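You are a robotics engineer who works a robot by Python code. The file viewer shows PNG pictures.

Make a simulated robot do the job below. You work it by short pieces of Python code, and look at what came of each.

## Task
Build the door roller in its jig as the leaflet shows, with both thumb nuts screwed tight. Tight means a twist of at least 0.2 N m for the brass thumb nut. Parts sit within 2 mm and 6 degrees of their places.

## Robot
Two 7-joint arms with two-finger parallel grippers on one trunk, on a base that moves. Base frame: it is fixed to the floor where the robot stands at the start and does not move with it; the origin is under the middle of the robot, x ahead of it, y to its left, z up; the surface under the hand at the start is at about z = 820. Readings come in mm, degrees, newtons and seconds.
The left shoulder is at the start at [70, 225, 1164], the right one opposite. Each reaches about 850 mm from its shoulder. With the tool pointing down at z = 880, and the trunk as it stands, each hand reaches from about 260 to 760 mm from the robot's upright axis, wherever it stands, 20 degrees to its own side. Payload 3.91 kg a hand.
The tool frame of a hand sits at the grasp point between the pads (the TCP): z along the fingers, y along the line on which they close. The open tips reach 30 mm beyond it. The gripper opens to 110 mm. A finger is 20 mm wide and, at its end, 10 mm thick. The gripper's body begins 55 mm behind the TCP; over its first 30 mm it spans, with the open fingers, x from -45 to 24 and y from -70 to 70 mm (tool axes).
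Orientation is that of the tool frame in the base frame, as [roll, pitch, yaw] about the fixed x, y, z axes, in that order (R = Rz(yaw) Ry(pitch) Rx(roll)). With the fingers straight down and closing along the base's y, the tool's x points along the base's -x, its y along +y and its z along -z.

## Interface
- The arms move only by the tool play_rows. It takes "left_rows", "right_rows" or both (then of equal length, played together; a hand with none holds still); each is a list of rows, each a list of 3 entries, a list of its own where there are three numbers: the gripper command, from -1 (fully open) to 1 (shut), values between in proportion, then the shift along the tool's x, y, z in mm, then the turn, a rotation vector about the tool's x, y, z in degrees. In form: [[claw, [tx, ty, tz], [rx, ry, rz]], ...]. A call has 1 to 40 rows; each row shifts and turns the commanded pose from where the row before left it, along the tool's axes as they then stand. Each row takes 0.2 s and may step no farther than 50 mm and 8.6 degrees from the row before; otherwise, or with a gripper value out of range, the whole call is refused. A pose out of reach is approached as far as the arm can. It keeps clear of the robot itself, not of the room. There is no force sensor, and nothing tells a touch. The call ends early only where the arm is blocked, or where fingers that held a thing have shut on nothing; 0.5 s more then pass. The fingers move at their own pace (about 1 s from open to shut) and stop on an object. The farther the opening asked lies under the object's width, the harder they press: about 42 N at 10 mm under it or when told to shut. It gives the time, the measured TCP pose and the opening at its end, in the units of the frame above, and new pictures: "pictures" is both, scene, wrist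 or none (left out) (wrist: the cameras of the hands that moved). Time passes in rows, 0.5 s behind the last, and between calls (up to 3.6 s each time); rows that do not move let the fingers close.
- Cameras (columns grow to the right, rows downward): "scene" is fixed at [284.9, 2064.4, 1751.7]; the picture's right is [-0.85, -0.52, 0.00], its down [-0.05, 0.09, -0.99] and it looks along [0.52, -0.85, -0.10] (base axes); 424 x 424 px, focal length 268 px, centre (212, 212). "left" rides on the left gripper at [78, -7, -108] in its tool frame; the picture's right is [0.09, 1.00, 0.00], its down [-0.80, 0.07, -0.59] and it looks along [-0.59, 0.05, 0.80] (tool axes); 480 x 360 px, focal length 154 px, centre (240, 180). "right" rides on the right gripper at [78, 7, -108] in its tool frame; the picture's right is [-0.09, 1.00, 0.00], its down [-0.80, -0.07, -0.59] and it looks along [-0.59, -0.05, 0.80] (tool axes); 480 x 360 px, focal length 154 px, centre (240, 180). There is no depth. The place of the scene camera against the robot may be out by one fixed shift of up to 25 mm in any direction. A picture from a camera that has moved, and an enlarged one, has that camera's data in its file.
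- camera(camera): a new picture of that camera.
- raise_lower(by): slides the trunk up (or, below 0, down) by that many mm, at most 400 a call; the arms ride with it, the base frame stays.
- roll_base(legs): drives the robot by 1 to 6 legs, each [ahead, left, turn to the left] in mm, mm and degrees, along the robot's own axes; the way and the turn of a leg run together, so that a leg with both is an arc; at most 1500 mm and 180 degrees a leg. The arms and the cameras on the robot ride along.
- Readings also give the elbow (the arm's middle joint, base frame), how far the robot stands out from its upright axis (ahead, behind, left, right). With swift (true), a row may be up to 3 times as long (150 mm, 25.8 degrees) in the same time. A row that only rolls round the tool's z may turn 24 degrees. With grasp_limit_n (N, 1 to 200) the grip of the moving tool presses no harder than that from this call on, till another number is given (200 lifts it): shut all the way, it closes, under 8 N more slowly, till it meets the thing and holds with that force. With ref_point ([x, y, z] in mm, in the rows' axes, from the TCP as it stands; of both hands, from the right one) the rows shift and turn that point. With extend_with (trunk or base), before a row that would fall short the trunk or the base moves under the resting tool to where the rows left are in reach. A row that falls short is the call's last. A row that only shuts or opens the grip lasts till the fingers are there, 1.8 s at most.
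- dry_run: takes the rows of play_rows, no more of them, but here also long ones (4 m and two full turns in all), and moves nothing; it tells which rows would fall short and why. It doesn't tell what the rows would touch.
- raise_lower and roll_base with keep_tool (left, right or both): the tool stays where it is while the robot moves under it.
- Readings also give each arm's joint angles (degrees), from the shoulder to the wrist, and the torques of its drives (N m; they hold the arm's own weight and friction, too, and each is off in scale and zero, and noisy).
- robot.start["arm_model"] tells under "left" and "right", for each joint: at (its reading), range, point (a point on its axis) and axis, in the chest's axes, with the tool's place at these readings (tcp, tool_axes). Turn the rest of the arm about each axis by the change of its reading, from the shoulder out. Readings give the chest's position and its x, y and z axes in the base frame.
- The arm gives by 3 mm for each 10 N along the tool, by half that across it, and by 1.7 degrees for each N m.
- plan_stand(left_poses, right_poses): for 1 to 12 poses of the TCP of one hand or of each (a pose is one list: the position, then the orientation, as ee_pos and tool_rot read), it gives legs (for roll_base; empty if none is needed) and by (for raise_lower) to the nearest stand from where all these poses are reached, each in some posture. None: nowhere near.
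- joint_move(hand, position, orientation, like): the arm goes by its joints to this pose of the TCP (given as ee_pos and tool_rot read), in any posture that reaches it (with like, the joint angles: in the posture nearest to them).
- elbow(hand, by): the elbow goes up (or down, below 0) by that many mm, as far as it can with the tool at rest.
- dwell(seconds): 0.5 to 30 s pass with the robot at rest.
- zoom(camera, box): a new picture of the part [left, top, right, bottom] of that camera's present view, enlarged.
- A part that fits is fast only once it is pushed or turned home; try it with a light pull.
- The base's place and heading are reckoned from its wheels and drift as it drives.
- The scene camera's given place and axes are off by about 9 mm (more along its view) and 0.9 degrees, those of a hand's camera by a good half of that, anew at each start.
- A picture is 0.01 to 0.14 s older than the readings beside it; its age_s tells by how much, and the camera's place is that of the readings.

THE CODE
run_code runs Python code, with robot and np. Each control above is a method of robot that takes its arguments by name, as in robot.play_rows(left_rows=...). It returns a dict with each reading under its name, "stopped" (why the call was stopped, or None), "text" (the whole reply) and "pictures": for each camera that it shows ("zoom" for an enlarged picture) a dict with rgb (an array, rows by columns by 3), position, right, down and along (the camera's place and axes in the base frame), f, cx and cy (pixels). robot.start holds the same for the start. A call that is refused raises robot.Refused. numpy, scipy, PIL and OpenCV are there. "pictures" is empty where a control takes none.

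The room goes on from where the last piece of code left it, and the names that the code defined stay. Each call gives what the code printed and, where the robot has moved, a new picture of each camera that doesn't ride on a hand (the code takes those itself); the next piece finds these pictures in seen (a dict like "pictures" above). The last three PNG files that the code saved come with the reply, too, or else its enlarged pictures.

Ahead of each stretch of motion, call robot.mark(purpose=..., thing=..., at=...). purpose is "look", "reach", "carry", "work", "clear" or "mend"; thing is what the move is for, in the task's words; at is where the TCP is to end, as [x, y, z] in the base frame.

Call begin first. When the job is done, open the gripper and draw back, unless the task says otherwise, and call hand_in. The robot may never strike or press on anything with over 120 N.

Request:
begin()

```text
The code runs in /workdir/runs/start0.
clock: 0.0
left_ee_pos: [495.9, 197.7, 1075.6]
left_tool_rot: [-180.0, 0.0, 180.0]
left_width: 110.2
left_joint angles: [135.6, 33.7, -121.6, 95.4, -83.8, 35.9, 143.2]
left_joint torques: [22.69, -2.11, 7.07, -5.81, 0.04, 0.08, -0.14]
left_elbow: [261.1, 376.2, 1340.6]
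right_ee_pos: [406.3, -181.0, 1100.7]
right_tool_rot: [180.0, -0.1, 180.0]
right_width: 109.8
right_joint angles: [146.5, 40.5, -118.3, 115.6, -83.8, 41.5, 156.7]
right_joint torques: [11.45, -2.87, 7.14, -5.32, -0.16, -0.1, 0.01]
right_elbow: [211.9, -403.8, 1356.8]
trunk travel left (down, up): [-659.0, 281.0]
robot x, y, heading: [-1.1, -1.5, -0.3]
stands out: [548.0, 265.0, 456.0, 482.0]
chest position: [4.8, -0.0, 1164.9]
chest axes: [[1.0, 0.0, -0.0038], [0.0, 1.0, 0.0], [0.0038, 0.0, 1.0]]
at 0 s; pictures: scene
```

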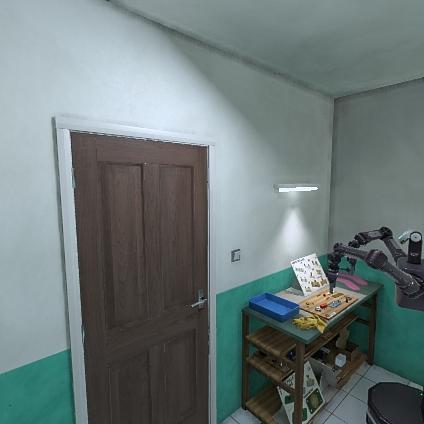

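```python
from PIL import Image
import json
print(robot.start.keys())
print(robot.start['arm_model'])
def save(p,name,s=1):
    im=Image.fromarray(p['rgb'])
    if s!=1: im=im.resize((int(im.width*s),int(im.height*s)),Image.LANCZOS)
    im.save(name)
z=robot.zoom(camera='scene',box=[270,240,380,350]); save(z['pictures']['zoom'],'z.png',2)
print(z['text'])
l=robot.camera(camera='left'); save(l['pictures']['left'],'l.png',2)
r=robot.camera(camera='right'); save(r['pictures']['right'],'r.png',2)
print(l['text'])
print({k:v for k,v in l['pictures']['left'].items() if k!='rgb'})
```

```text
dict_keys(['stopped', 'text', 'clock', 'left_ee_pos', 'left_tool_rot', 'left_width', 'left_joint angles', 'left_joint torques', 'left_elbow', 'right_ee_pos', 'right_tool_rot', 'right_width', 'right_joint angles', 'right_joint torques', 'right_elbow', 'trunk travel left (down, up)', 'robot x, y, heading', 'stands out', 'chest position', 'chest axes', 'pictures', 'arm_model'])
{'left': {'at': [135.57, 33.69, -121.64, 95.43, -83.77, 35.91, 143.18], 'range': [[-66.0, 170.0], [-23.0, 147.0], [-147.0, 147.0], [2.0, 144.0], [-84.0, 84.0], [-115.0, 115.0], [-172.0, 172.0]], 'point': [[65.5, 155.1, 0.4], [65.5, 225.1, 0.4], [117.7, 275.0, 54.1], [253.7, 377.3, 178.8], [451.0, 171.1, 166.8], [486.7, 197.5, 106.3], [487.1, 197.5, 51.3]], 'axis': [[0.0, -1.0, 0.0], [-0.7168, 0.0, 0.6973], [-0.5802, -0.5547, -0.5964], [0.4073, 0.4365, -0.8022], [-0.6443, -0.4853, -0.5911], [-0.5993, 0.8006, -0.0041], [-0.007, -0.0001, 1.0]], 'slides': [False, False, False, False, False, False, False], 'tcp': [488.0, 197.5, -83.7], 'tool_axes': [[-1.0, 0.0, -0.007], [0.0, 1.0, 0.0001], [0.007, 0.0001, -1.0]]}, 'right': {'at': [146.5, 40.48, -118.31, 115.61, -83.78, 41.52, 156.73], 'range': [[-66.0, 170.0], [-23.0, 147.0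], [-147.0, 147.0], [2.0, 144.0], [-84.0, 84.0], [-115.0, 115.0], [-172.0, 172.0]], 'point': [[65.5, -154.9, 0.5], [65.5, -224.9, 0.5], [103.1, -283.4, 57.7], [204.9, -406.3, 195.6], [349.7, -160.2, 186.5], [395.7, -179.9, 130.6], [396.0, -179.9, 75.6]], 'axis': [[0.0, -1.0, 0.0], [0.836, 0.0, -0.5487], [0.4174, -0.6492, 0.6359], [-0.5671, 0.3607, 0.7405], [0.6833, -0.2959, 0.6675], [0.3957, 0.9184, 0.002], [0.0064, -0.0006, -1.0]], 'slides': [False, False, False, False, False, False, False], 'tcp': [396.9, -180.0, -59.4], 'tool_axes': [[-1.0, 0.0006, -0.0064], [0.0006, 1.0, -0.0005], [0.0064, -0.0006, -1.0]]}}
3.85 times; it has an f, cx and cy of its own
taken
{'position': array([ 418.2,  193.2, 1184.5]), 'right': array([-0.0874,  0.9961,  0.0019]), 'down': array([0.8017, 0.0693, 0.5937]), 'along': array([ 0.5913,  0.0535, -0.8047]), 'f': 154.3, 'cx': 240.0, 'cy': 180.0, 'age_s': 0.045}
at 0 s; pictures: z.png, l.png, r.png
```

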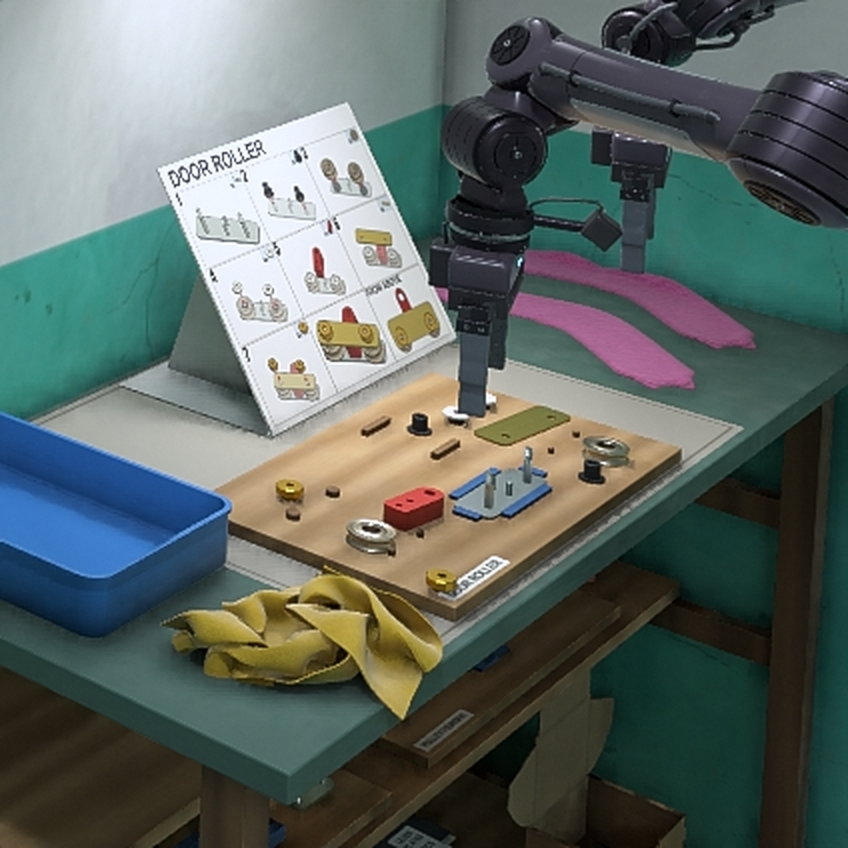

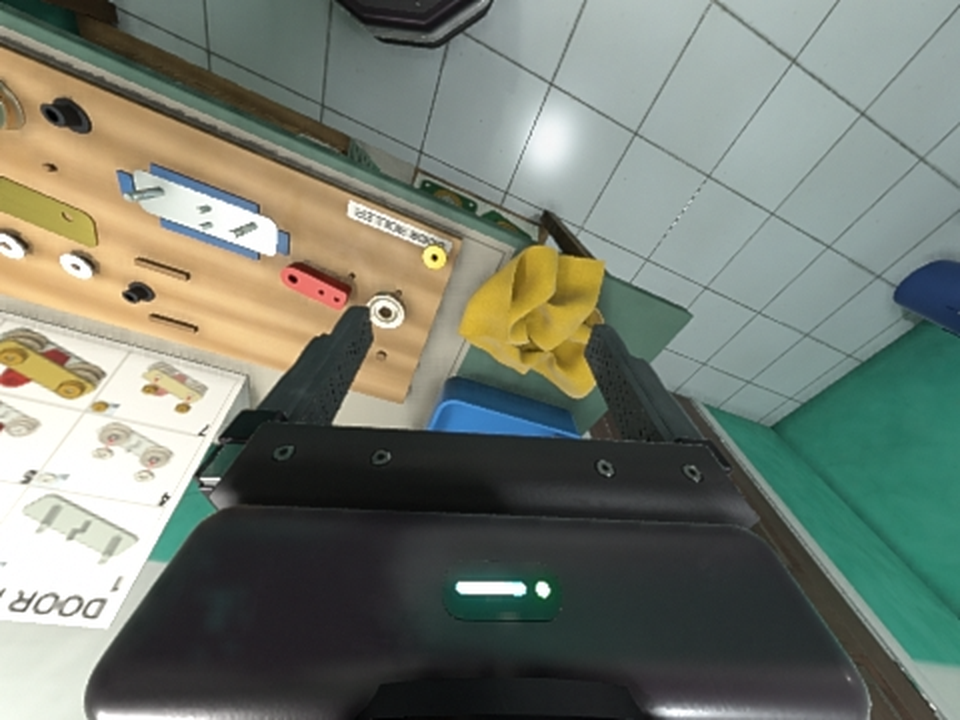

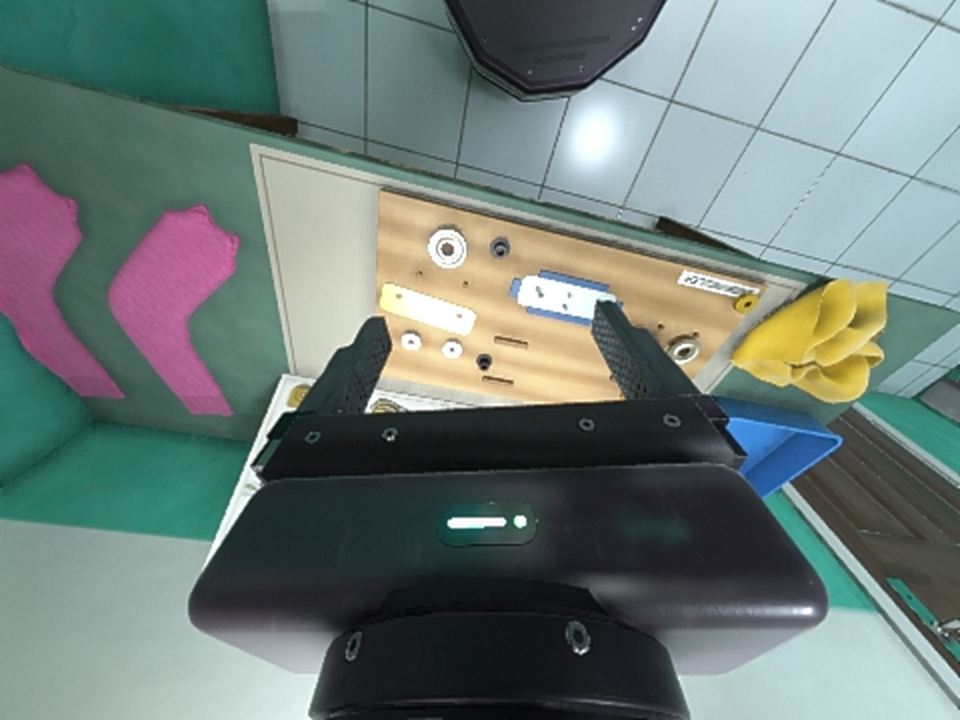

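```python
def zm(cam,box,name,s=2,rot=False):
    z=robot.zoom(camera=cam,box=box); p=z['pictures']['zoom']
    im=Image.fromarray(p['rgb'])
    if s!=1: im=im.resize((int(im.width*s),int(im.height*s)),Image.LANCZOS)
    if rot: im=im.rotate(180)
    im.save(name); return p
p=zm('scene',[285,250,335,300],'z1.png',2.5)
print(p['rgb'].shape,p['f'])
p=zm('left',[0,150,128,246],'z2.png',2,True)
print(p['rgb'].shape,p['f'])
p=zm('left',[0,225,128,321],'z3.png',2,True)
```

```text
(424, 424, 3) 2275.9
(360, 480, 3) 578.6
at 0 s; pictures: z1.png, z2.png, z3.png
```

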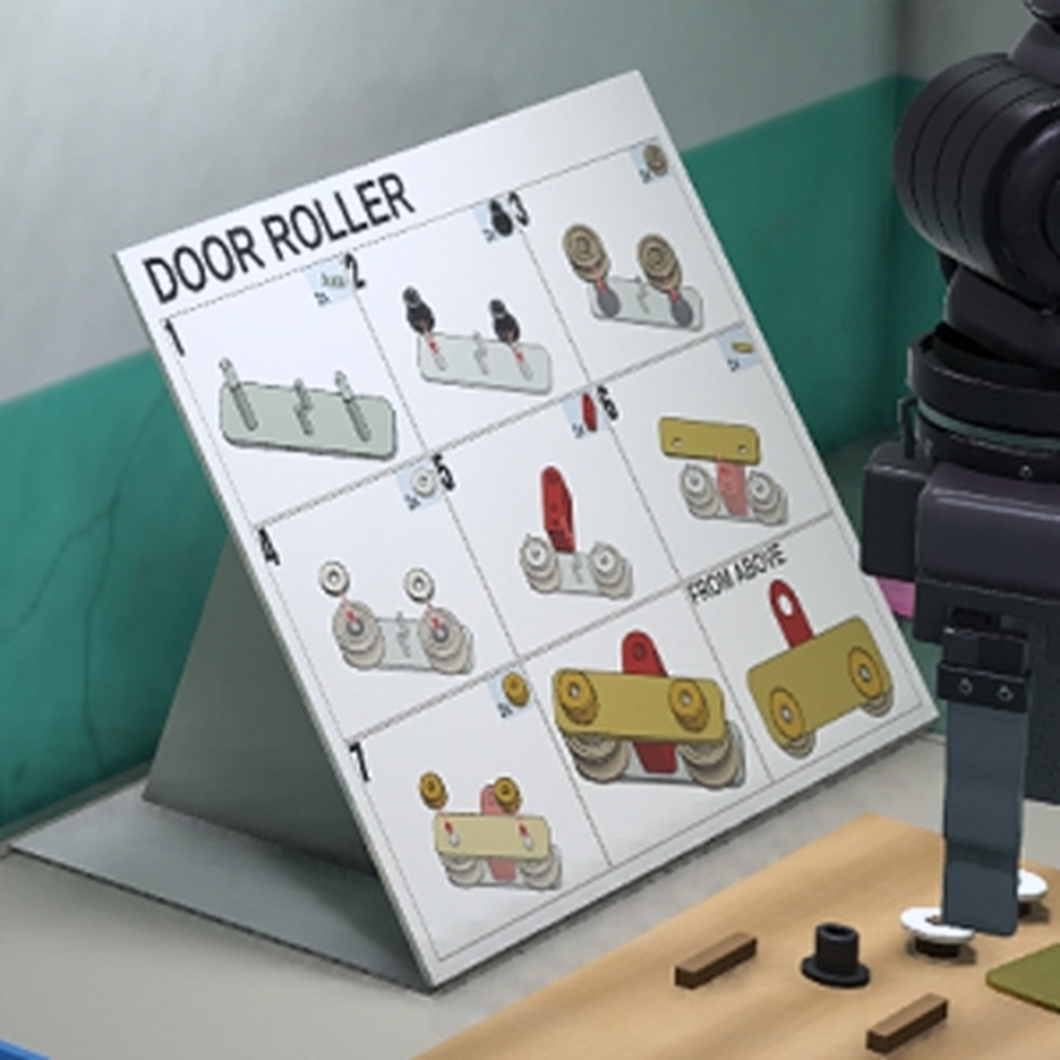

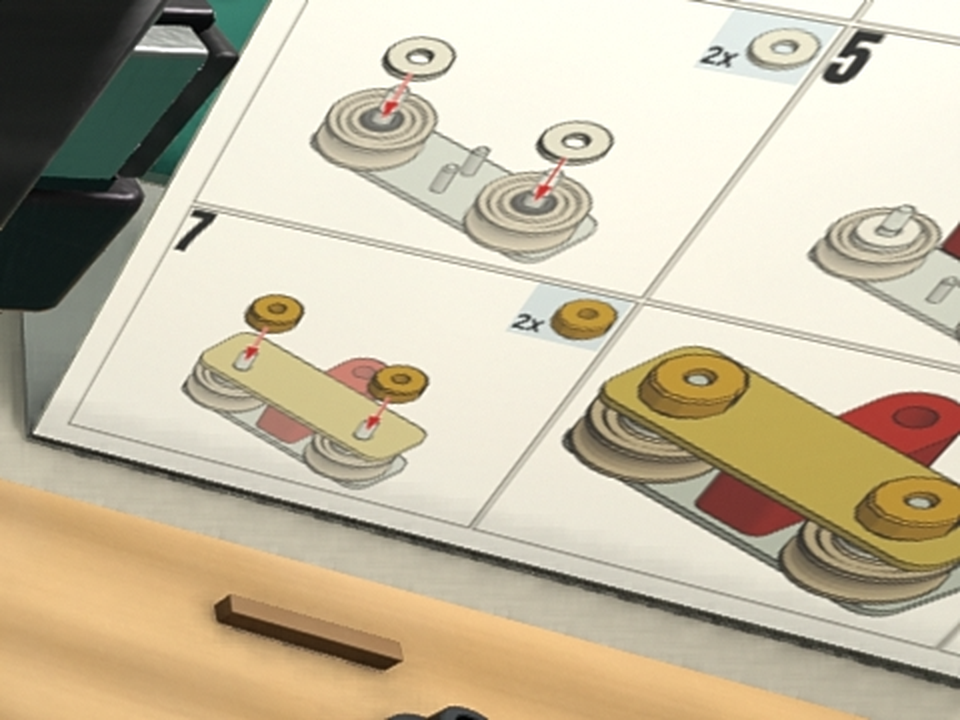

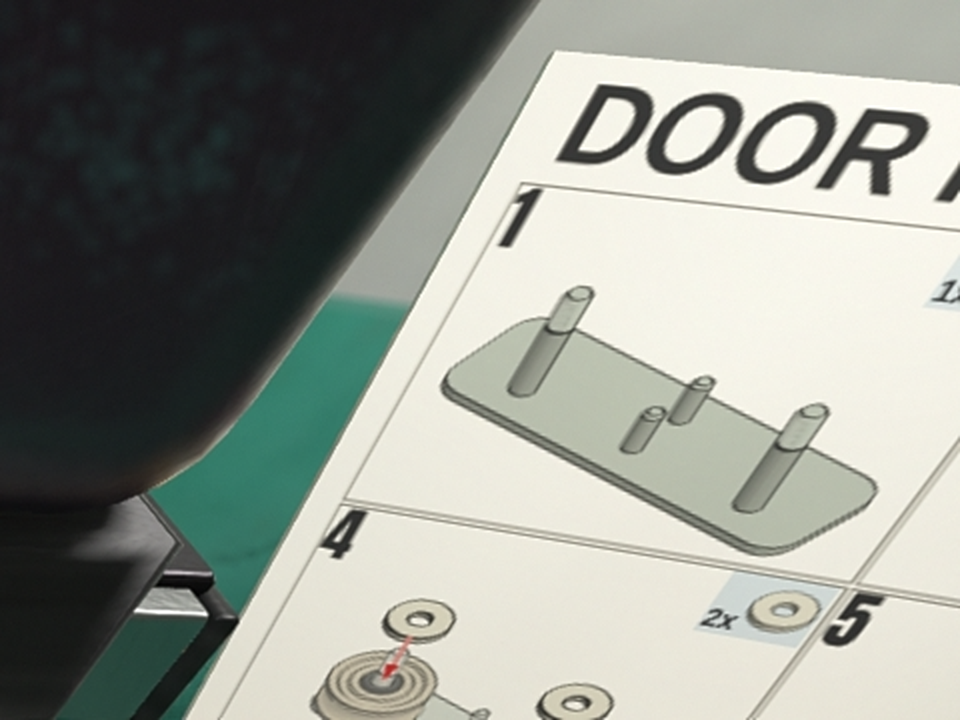

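```python
p=zm('scene',[299,255,323,279],'z1.png',2)
p=zm('scene',[306,266,330,290],'z2.png',2)
p=zm('scene',[296,278,366,325],'z3.png',2.5)
```

```text
at 0 s; pictures: z1.png, z2.png, z3.png
```

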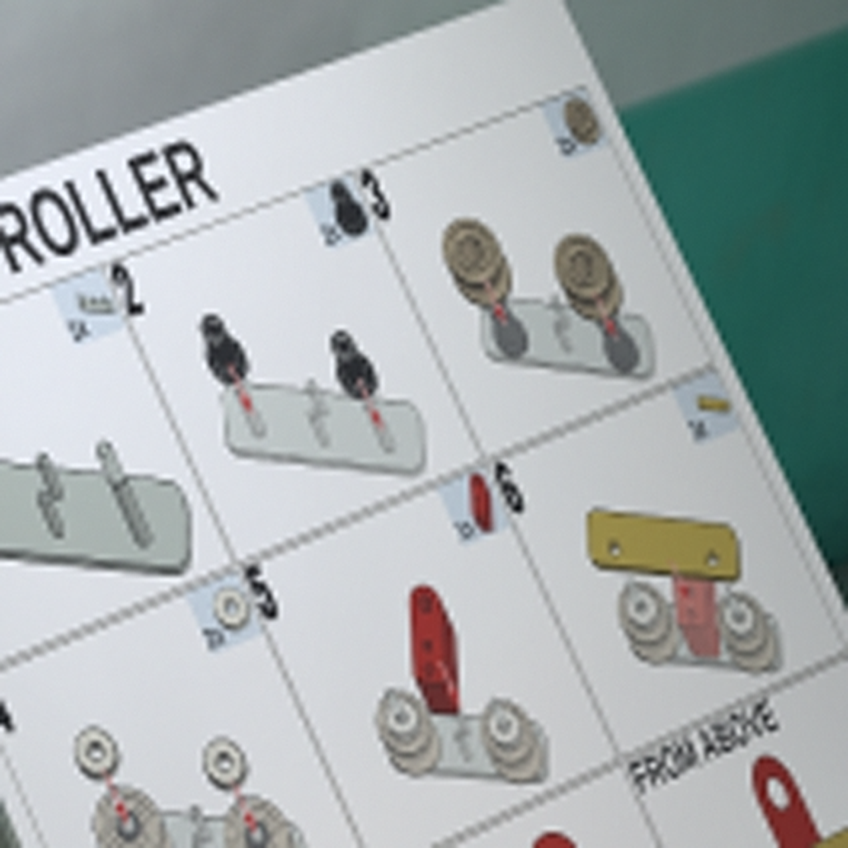

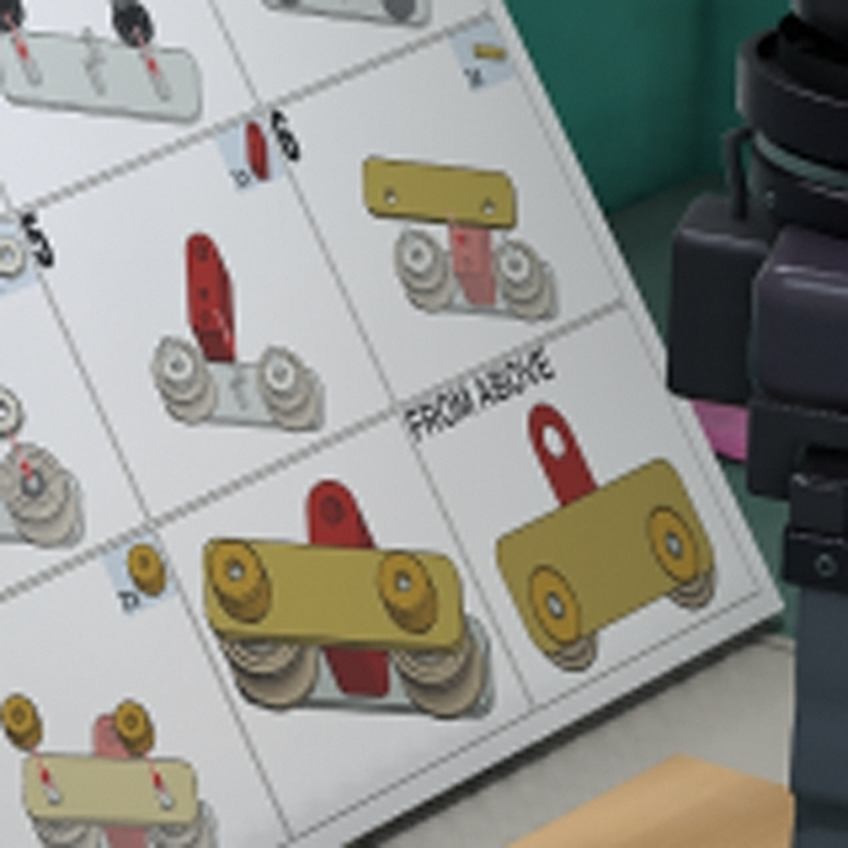

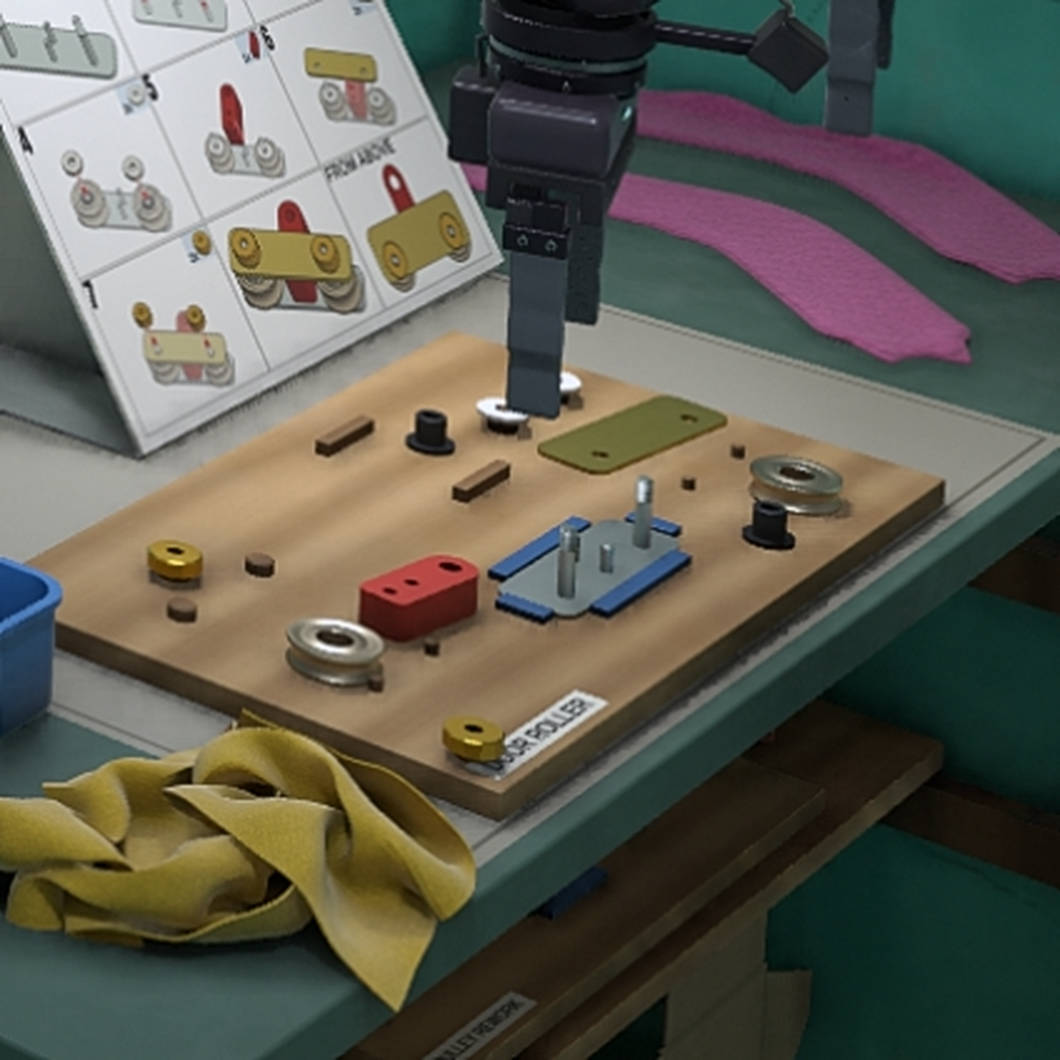

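```python
L1=zm('left',[0,20,120,110],'z1.png',2)
L2=zm('left',[50,70,170,160],'z2.png',2)
L3=zm('left',[130,100,250,190],'z3.png',2)
```

```text
at 0 s; pictures: z1.png, z2.png, z3.png
```

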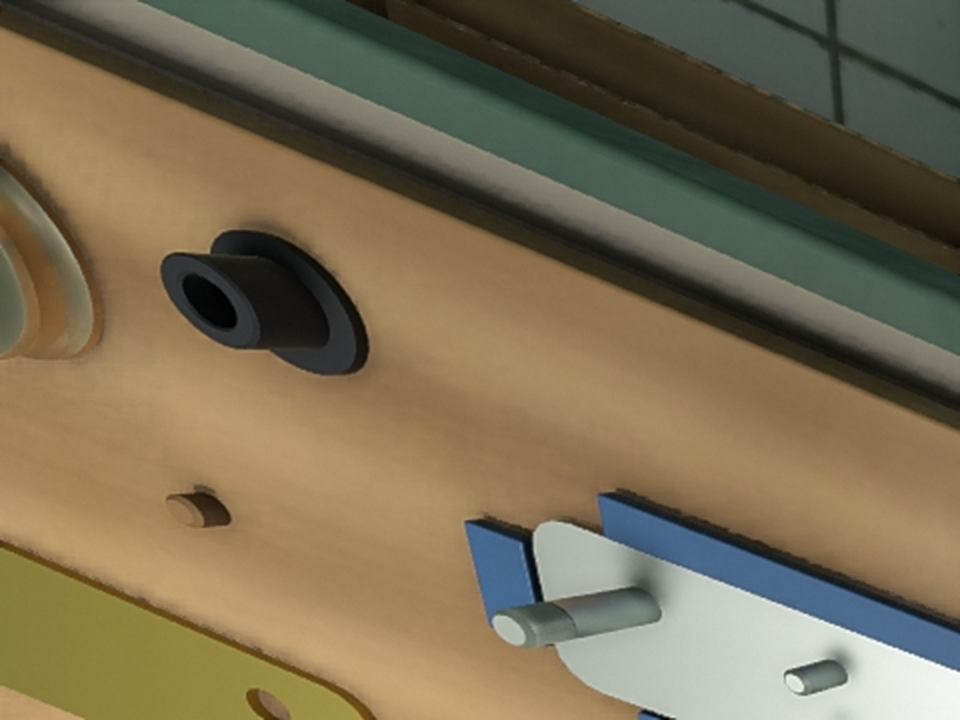

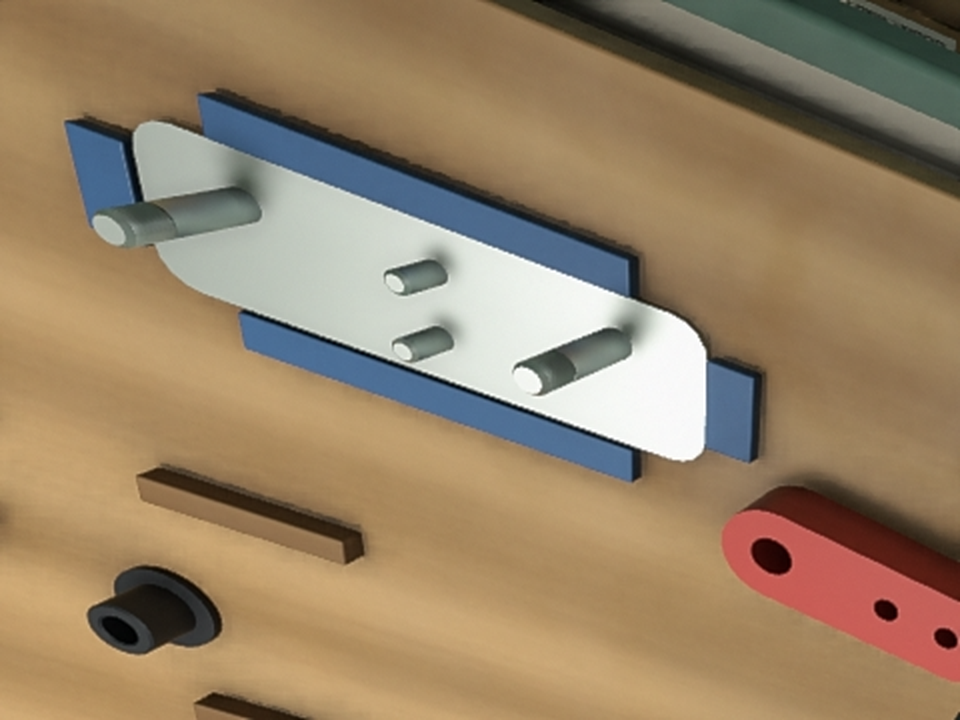

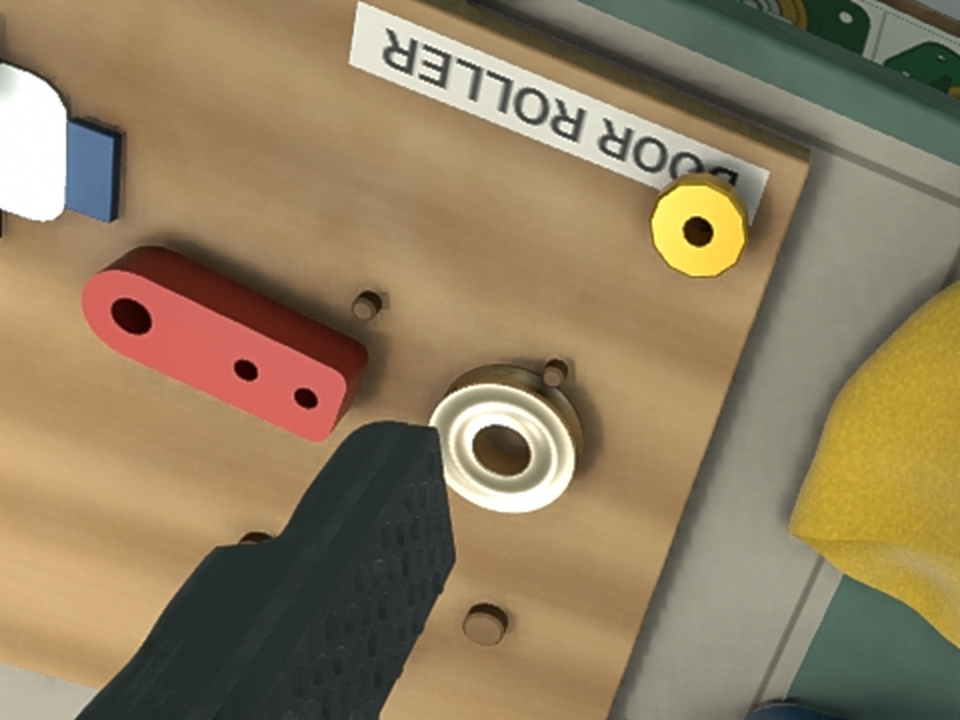

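```python
R1=zm('right',[185,105,285,180],'z1.png',2)
R2=zm('right',[230,125,310,185],'z2.png',2)
R3=zm('right',[295,125,395,200],'z3.png',2)
```

```text
at 0 s; pictures: z1.png, z2.png, z3.png
```

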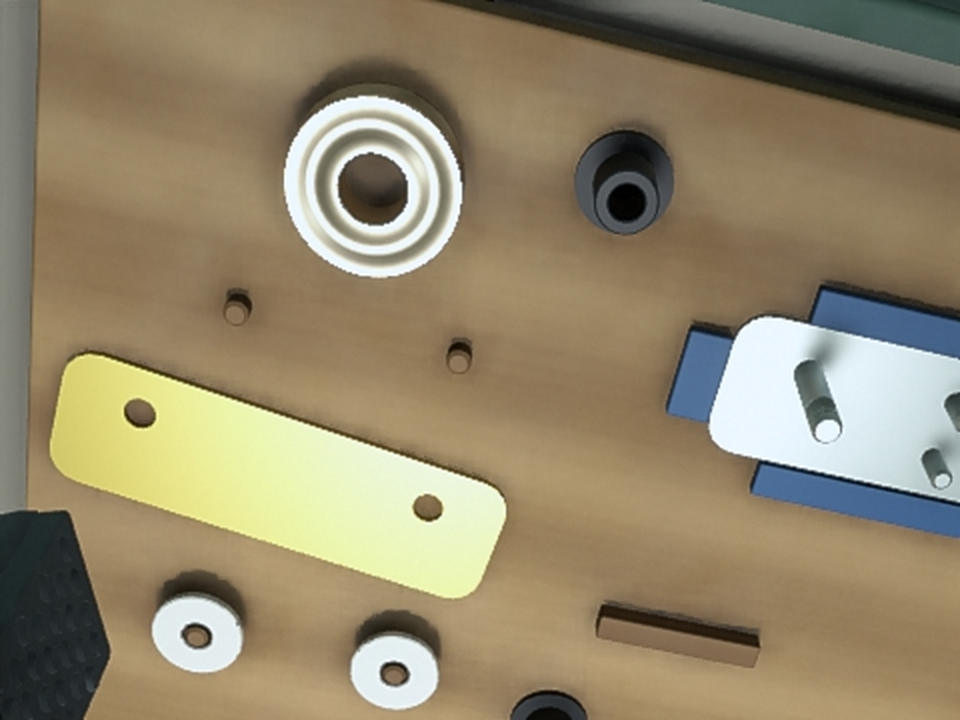

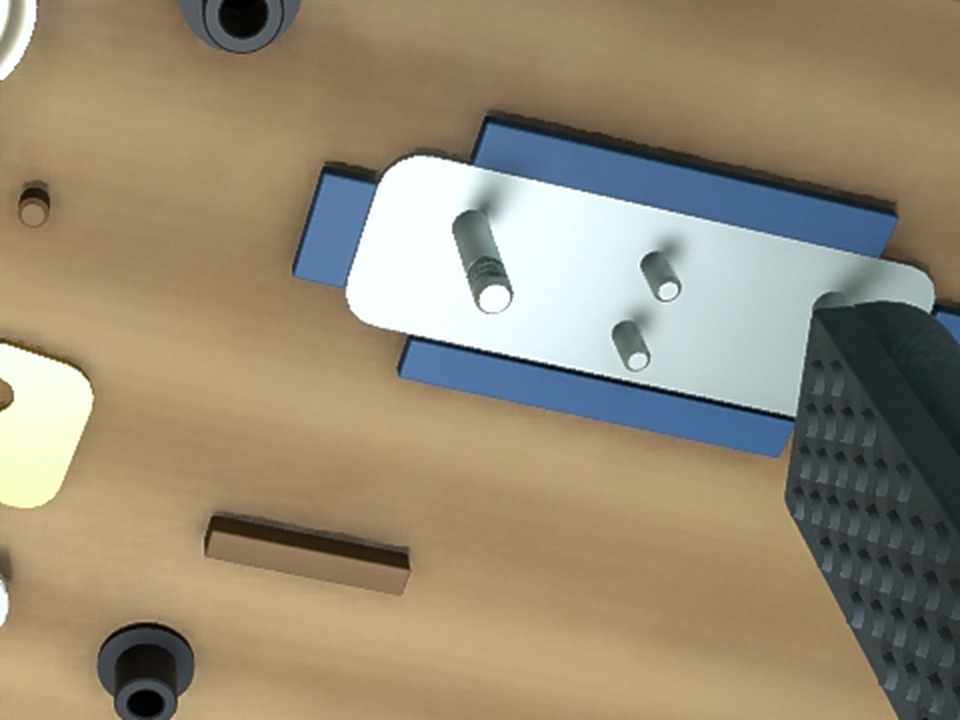

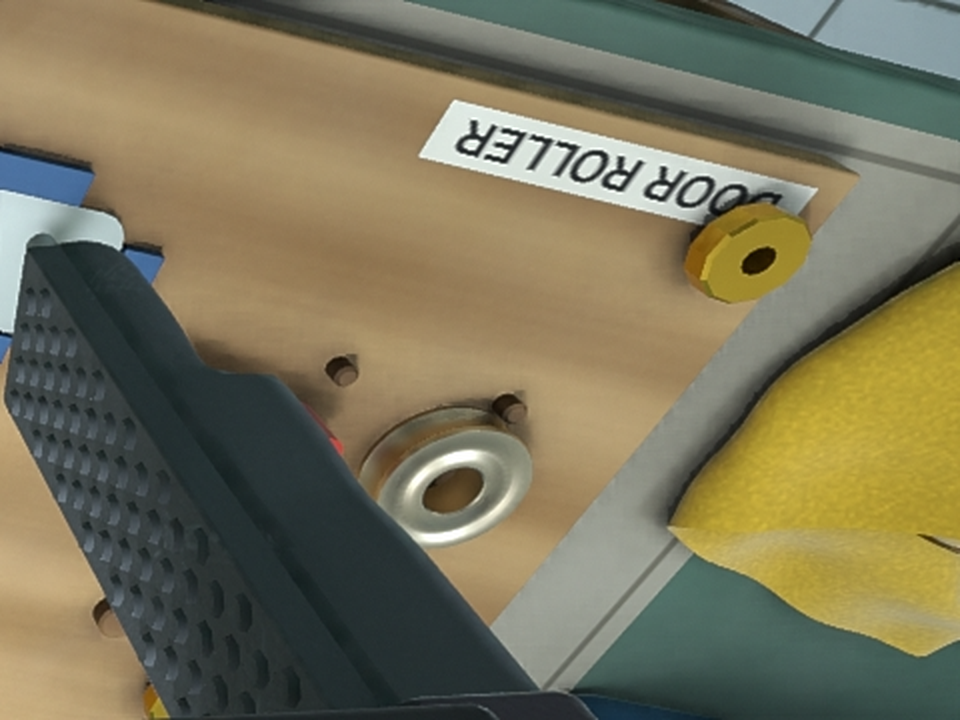

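```python
from scipy.spatial.transform import Rotation as Rot
import cv2
np.set_printoptions(precision=2,suppress=True,linewidth=160)
def ray(p,u,v,s=2):
    u/=s; v/=s
    d=p['along']+p['right']*(u-p['cx'])/p['f']+p['down']*(v-p['cy'])/p['f']
    return np.array(p['position'],float),d/np.linalg.norm(d)
def tri(*rs):
    A=np.zeros((3,3));b=np.zeros(3)
    for o,d in rs:
        M=np.eye(3)-np.outer(d,d);A+=M;b+=M@o
    x=np.linalg.solve(A,b)
    return x,[round(float(np.linalg.norm(np.cross(x-o,d))),2) for o,d in rs]
def onz(r,z):
    o,d=r; return o+d*(z-o[2])/d[2]
print('studA',tri(ray(L2,108,230),ray(R2,494,298)))
print('pin1',tri(ray(L2,394,283),ray(R2,668,290)))
print('pin2',tri(ray(L2,402,351),ray(R2,638,361)))
print('bush2',tri(ray(L2,120,630),ray(R2,146,703)))
print('bush1',tri(ray(L1,210,301),ray(R1,626,202)))
print('nut1',tri(ray(L3,698,231),ray(R3,758,261)))
print('wheel2',tri(ray(L3,502,450),ray(R3,453,490)))
print('label',tri(ray(L3,349,63),ray(R3,419,155)))
print('label2',tri(ray(L3,770,171),ray(R3,818,188)))
print('jig',tri(ray(L2,198,94),ray(R2,487,118)))
print('jig',tri(ray(L2,633,481),ray(R2,779,456)))
print('cover hole',tri(ray(L1,268,705),ray(R1,427,507)))
print({k:v for k,v in R2.items() if k!='rgb'})
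print({k:v for k,v in L2.items() if k!='rgb'})
S1=zm('scene',[318,298,358,322],'z1.png',2.5)
S2=zm('scene',[302,302,338,332],'z2.png',2.5)
L4=zm('left',[0,80,80,140],'z3.png',2)
```

```text
studA (array([ 491.7 , -114.89,  876.95]), [0.43, 0.43])
pin1 (array([503.67, -74.94, 854.51]), [0.02, 0.02])
pin2 (array([519.75, -79.91, 854.58]), [0.12, 0.12])
bush2 (array([ 603.47, -191.9 ,  855.75]), [1.75, 1.75])
bush1 (array([ 437.87, -160.25,  857.49]), [0.1, 0.1])
nut1 (array([533.74, 153.67, 847.74]), [1.67, 1.67])
wheel2 (array([604.41,  94.67, 848.21]), [0.62, 0.62])
label (array([501.  ,  61.91, 836.45]), [1.12, 1.12])
label2 (array([519.82, 171.9 , 835.31]), [1.8, 1.8])
jig (array([ 468.25, -111.52,  842.95]), [0.24, 0.24])
jig (array([554.11, -42.38, 841.13]), [0.02, 0.02])
cover hole (array([ 522.58, -219.26,  843.07]), [1.1, 1.1])
{'position': array([ 327.6, -173.4, 1209.6]), 'right': array([ 0.09,  1.  , -0.  ]), 'down': array([ 0.8 , -0.07,  0.59]), 'along': array([ 0.59, -0.05, -0.8 ]), 'f': 925.7, 'cx': 60.0, 'cy': 330.0, 'age_s': 0.048}
{'position': array([ 418.2,  193.2, 1184.5]), 'right': array([-0.09,  1.  ,  0.  ]), 'down': array([0.8 , 0.07, 0.59]), 'along': array([ 0.59,  0.05, -0.8 ]), 'f': 617.2, 'cx': 760.0, 'cy': 440.0, 'age_s': 0.045}
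at 0 s; pictures: z1.png, z2.png, z3.png
```

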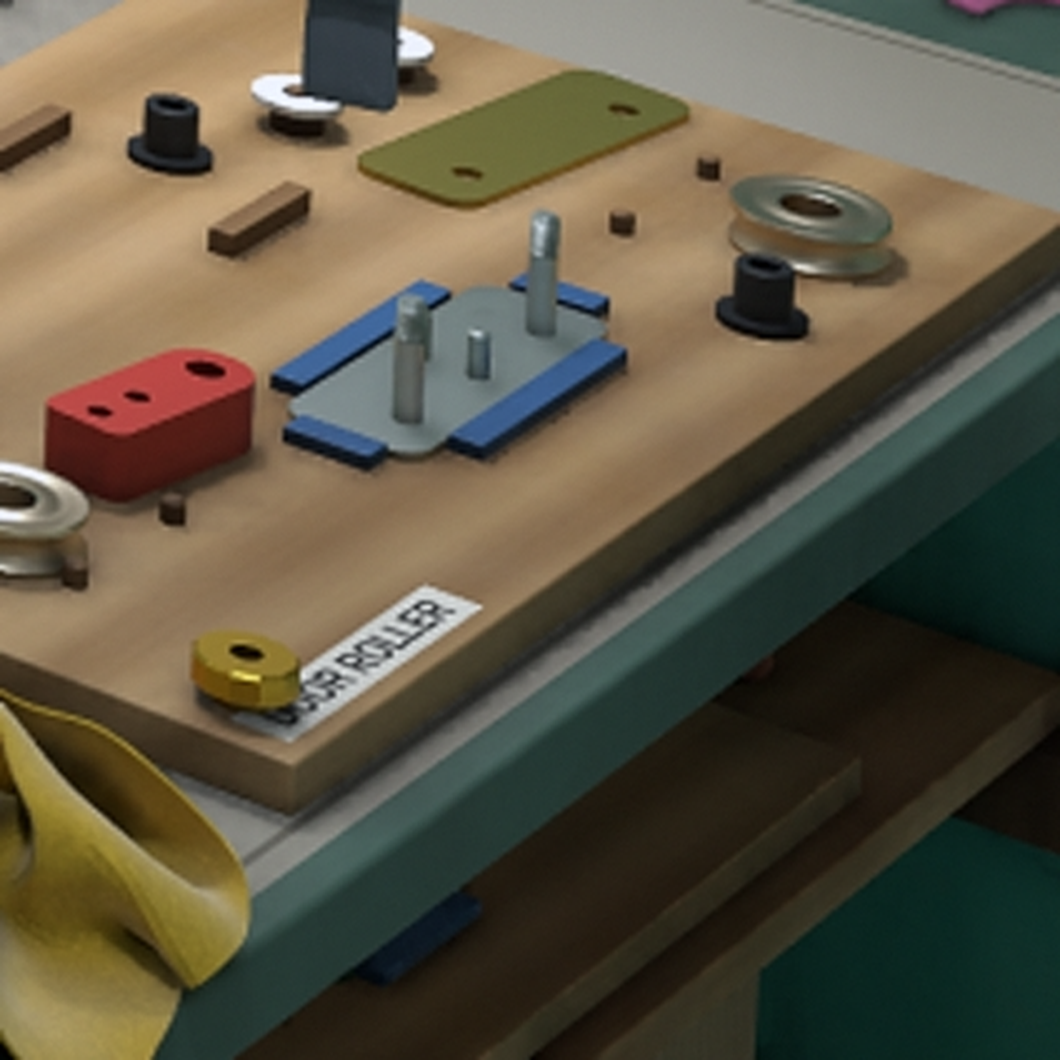

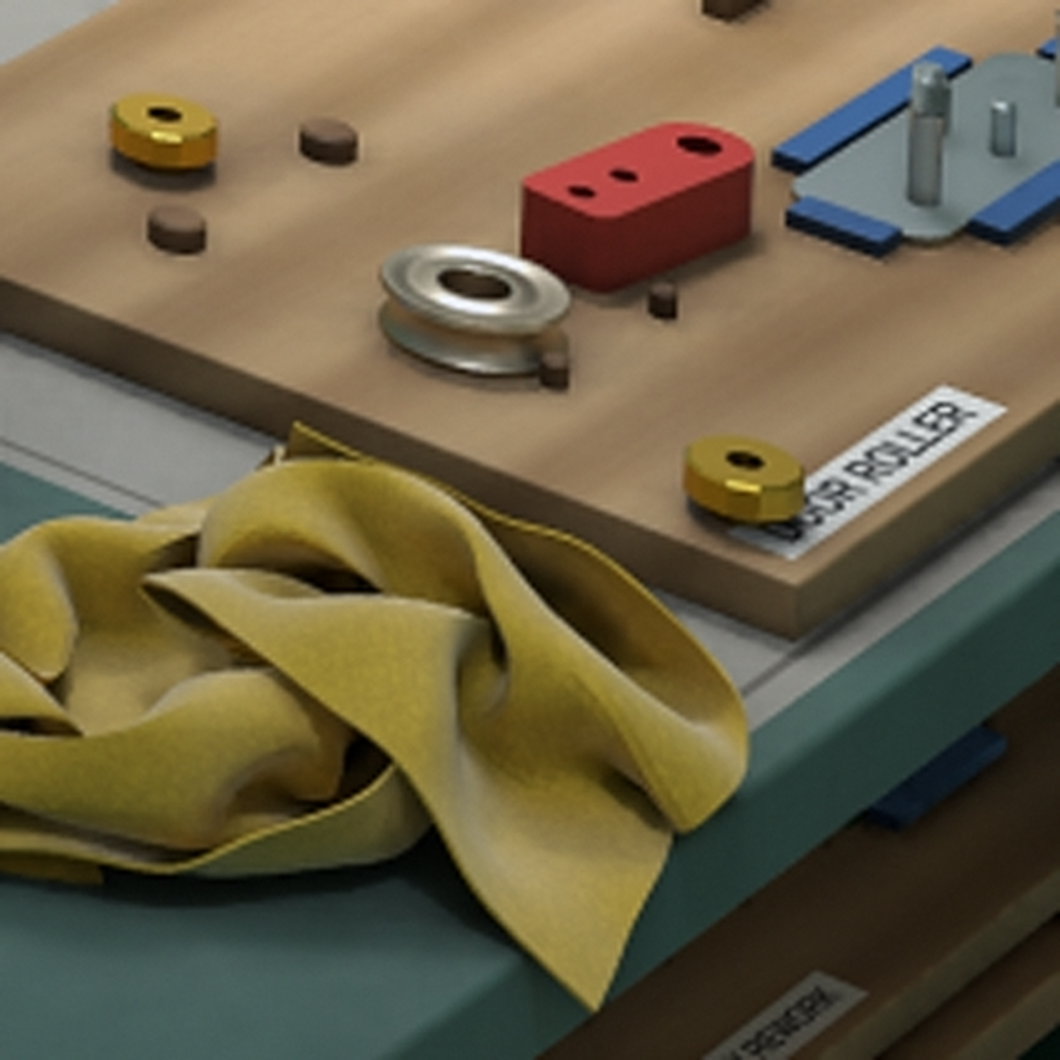

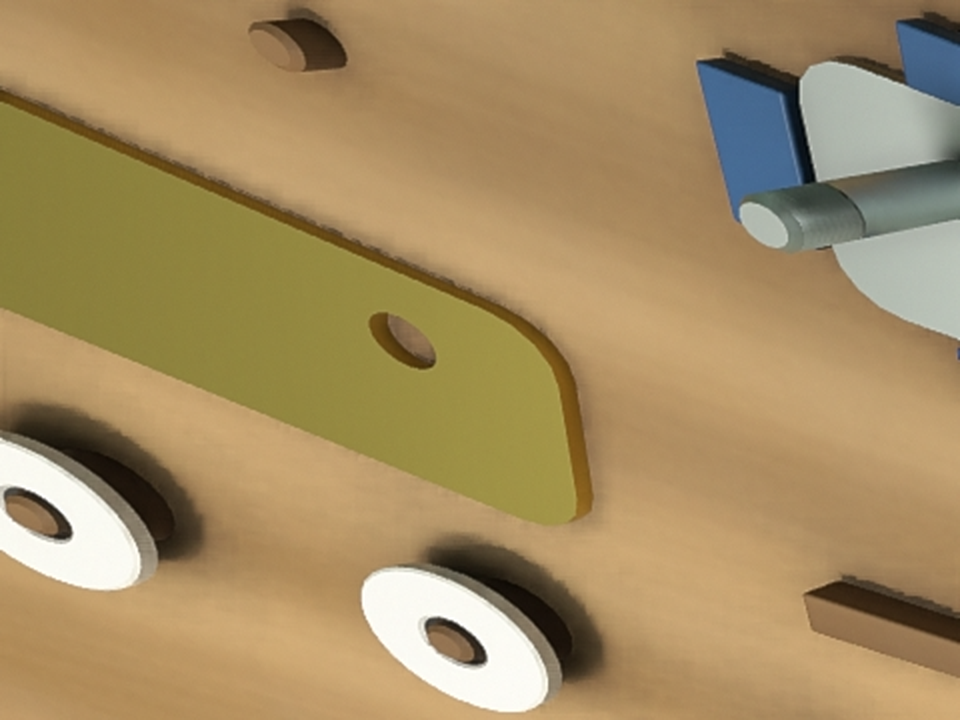

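```python
RF1=zm('right',[140,150,220,210],'z1.png',2)
RF2=zm('right',[275,142,355,202],'z2.png',2)
p=zm('scene',[322,262,358,298],'z3.png',2)
r=robot.camera(camera='right'); print(r.keys()); print(r['text'])
for h,P in (('left',L2),('right',R2)):
    Rt=Rot.from_euler('xyz',robot.start[h+'_tool_rot'],degrees=True).as_matrix()
    print(h,Rt.T@(P['position']-np.array(robot.start[h+'_ee_pos'])))
    with np.printoptions(precision=4): print((Rt.T@np.array([P['right'],P['down'],P['along']]).T).T)
```

```text
dict_keys(['stopped', 'text', 'taken', 'pictures'])
taken
left [  77.7   -4.5 -108.9]
[[ 0.0874  0.9961 -0.0019]
 [-0.8017  0.0693 -0.5937]
 [-0.5913  0.0535  0.8047]]
right [  78.89    7.6  -108.76]
[[-0.0886  0.9961  0.0002]
 [-0.8004 -0.071  -0.5954]
 [-0.5931 -0.053   0.8035]]
at 0 s; pictures: z1.png, z2.png, z3.png
```

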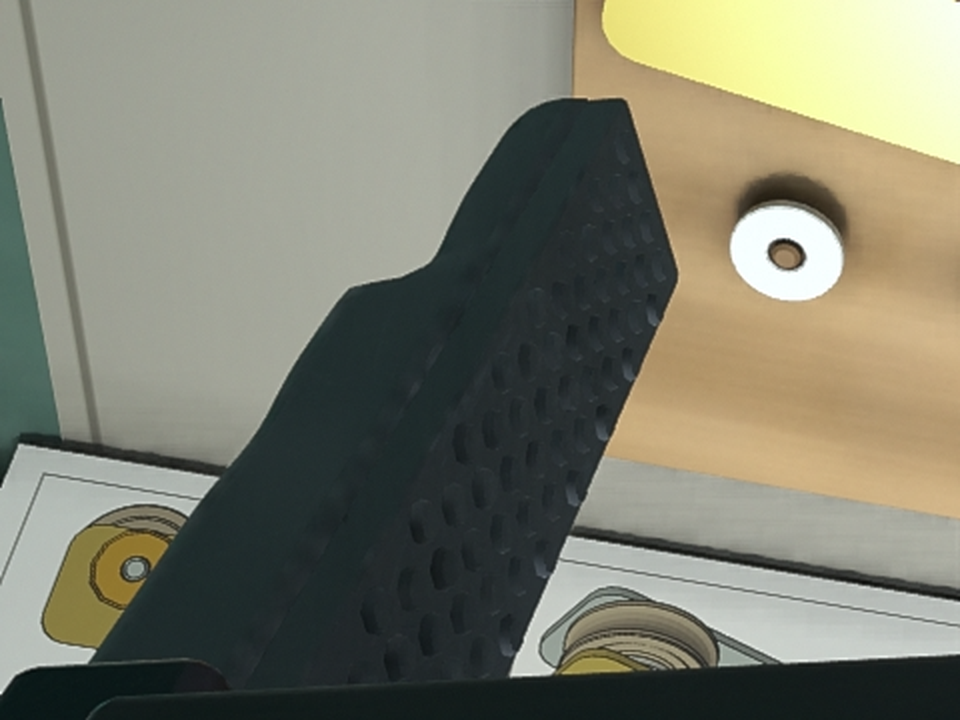

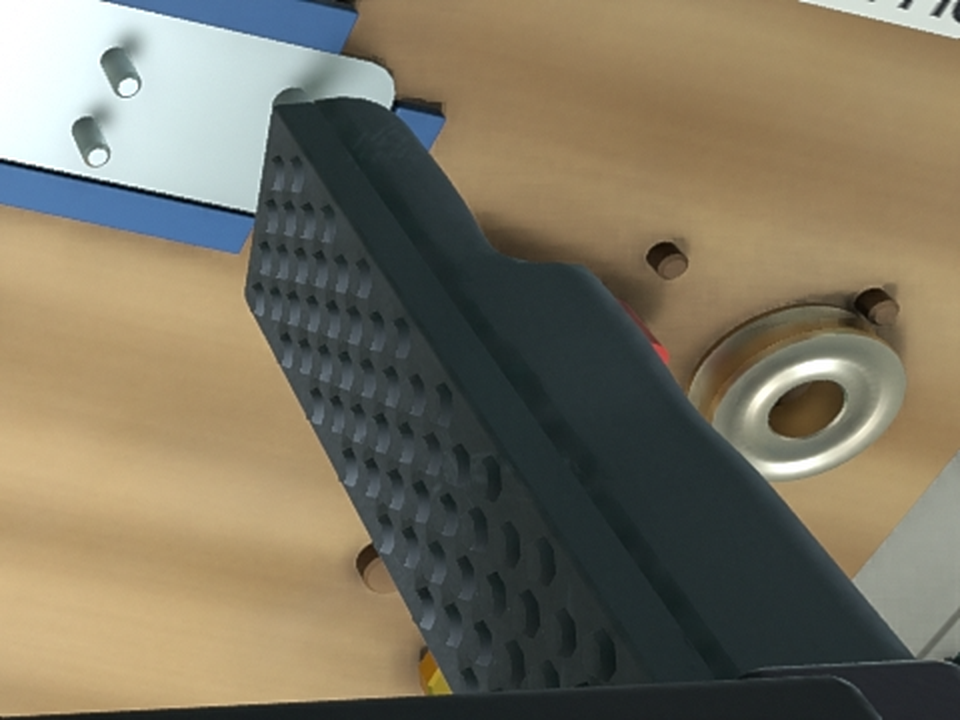

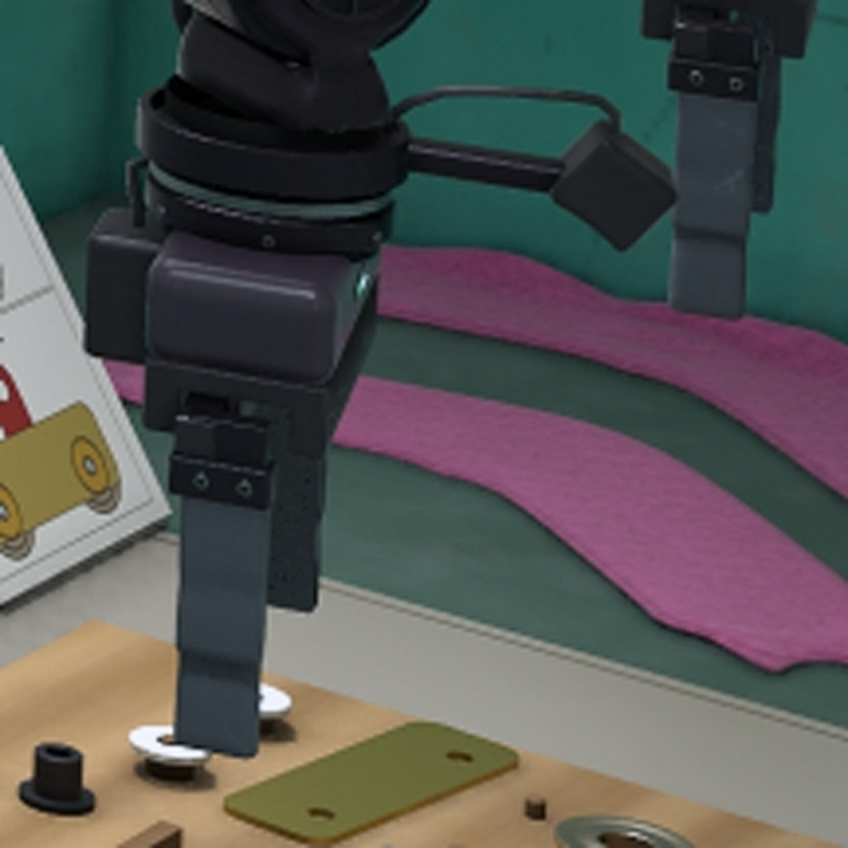

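```python
LF1=zm('left',[130,145,210,205],'z1.png',2)
LF2=zm('left',[270,155,350,215],'z2.png',2)
R4=zm('right',[270,160,350,220],'z3.png',2)
```

```text
at 0 s; pictures: z1.png, z2.png, z3.png
```

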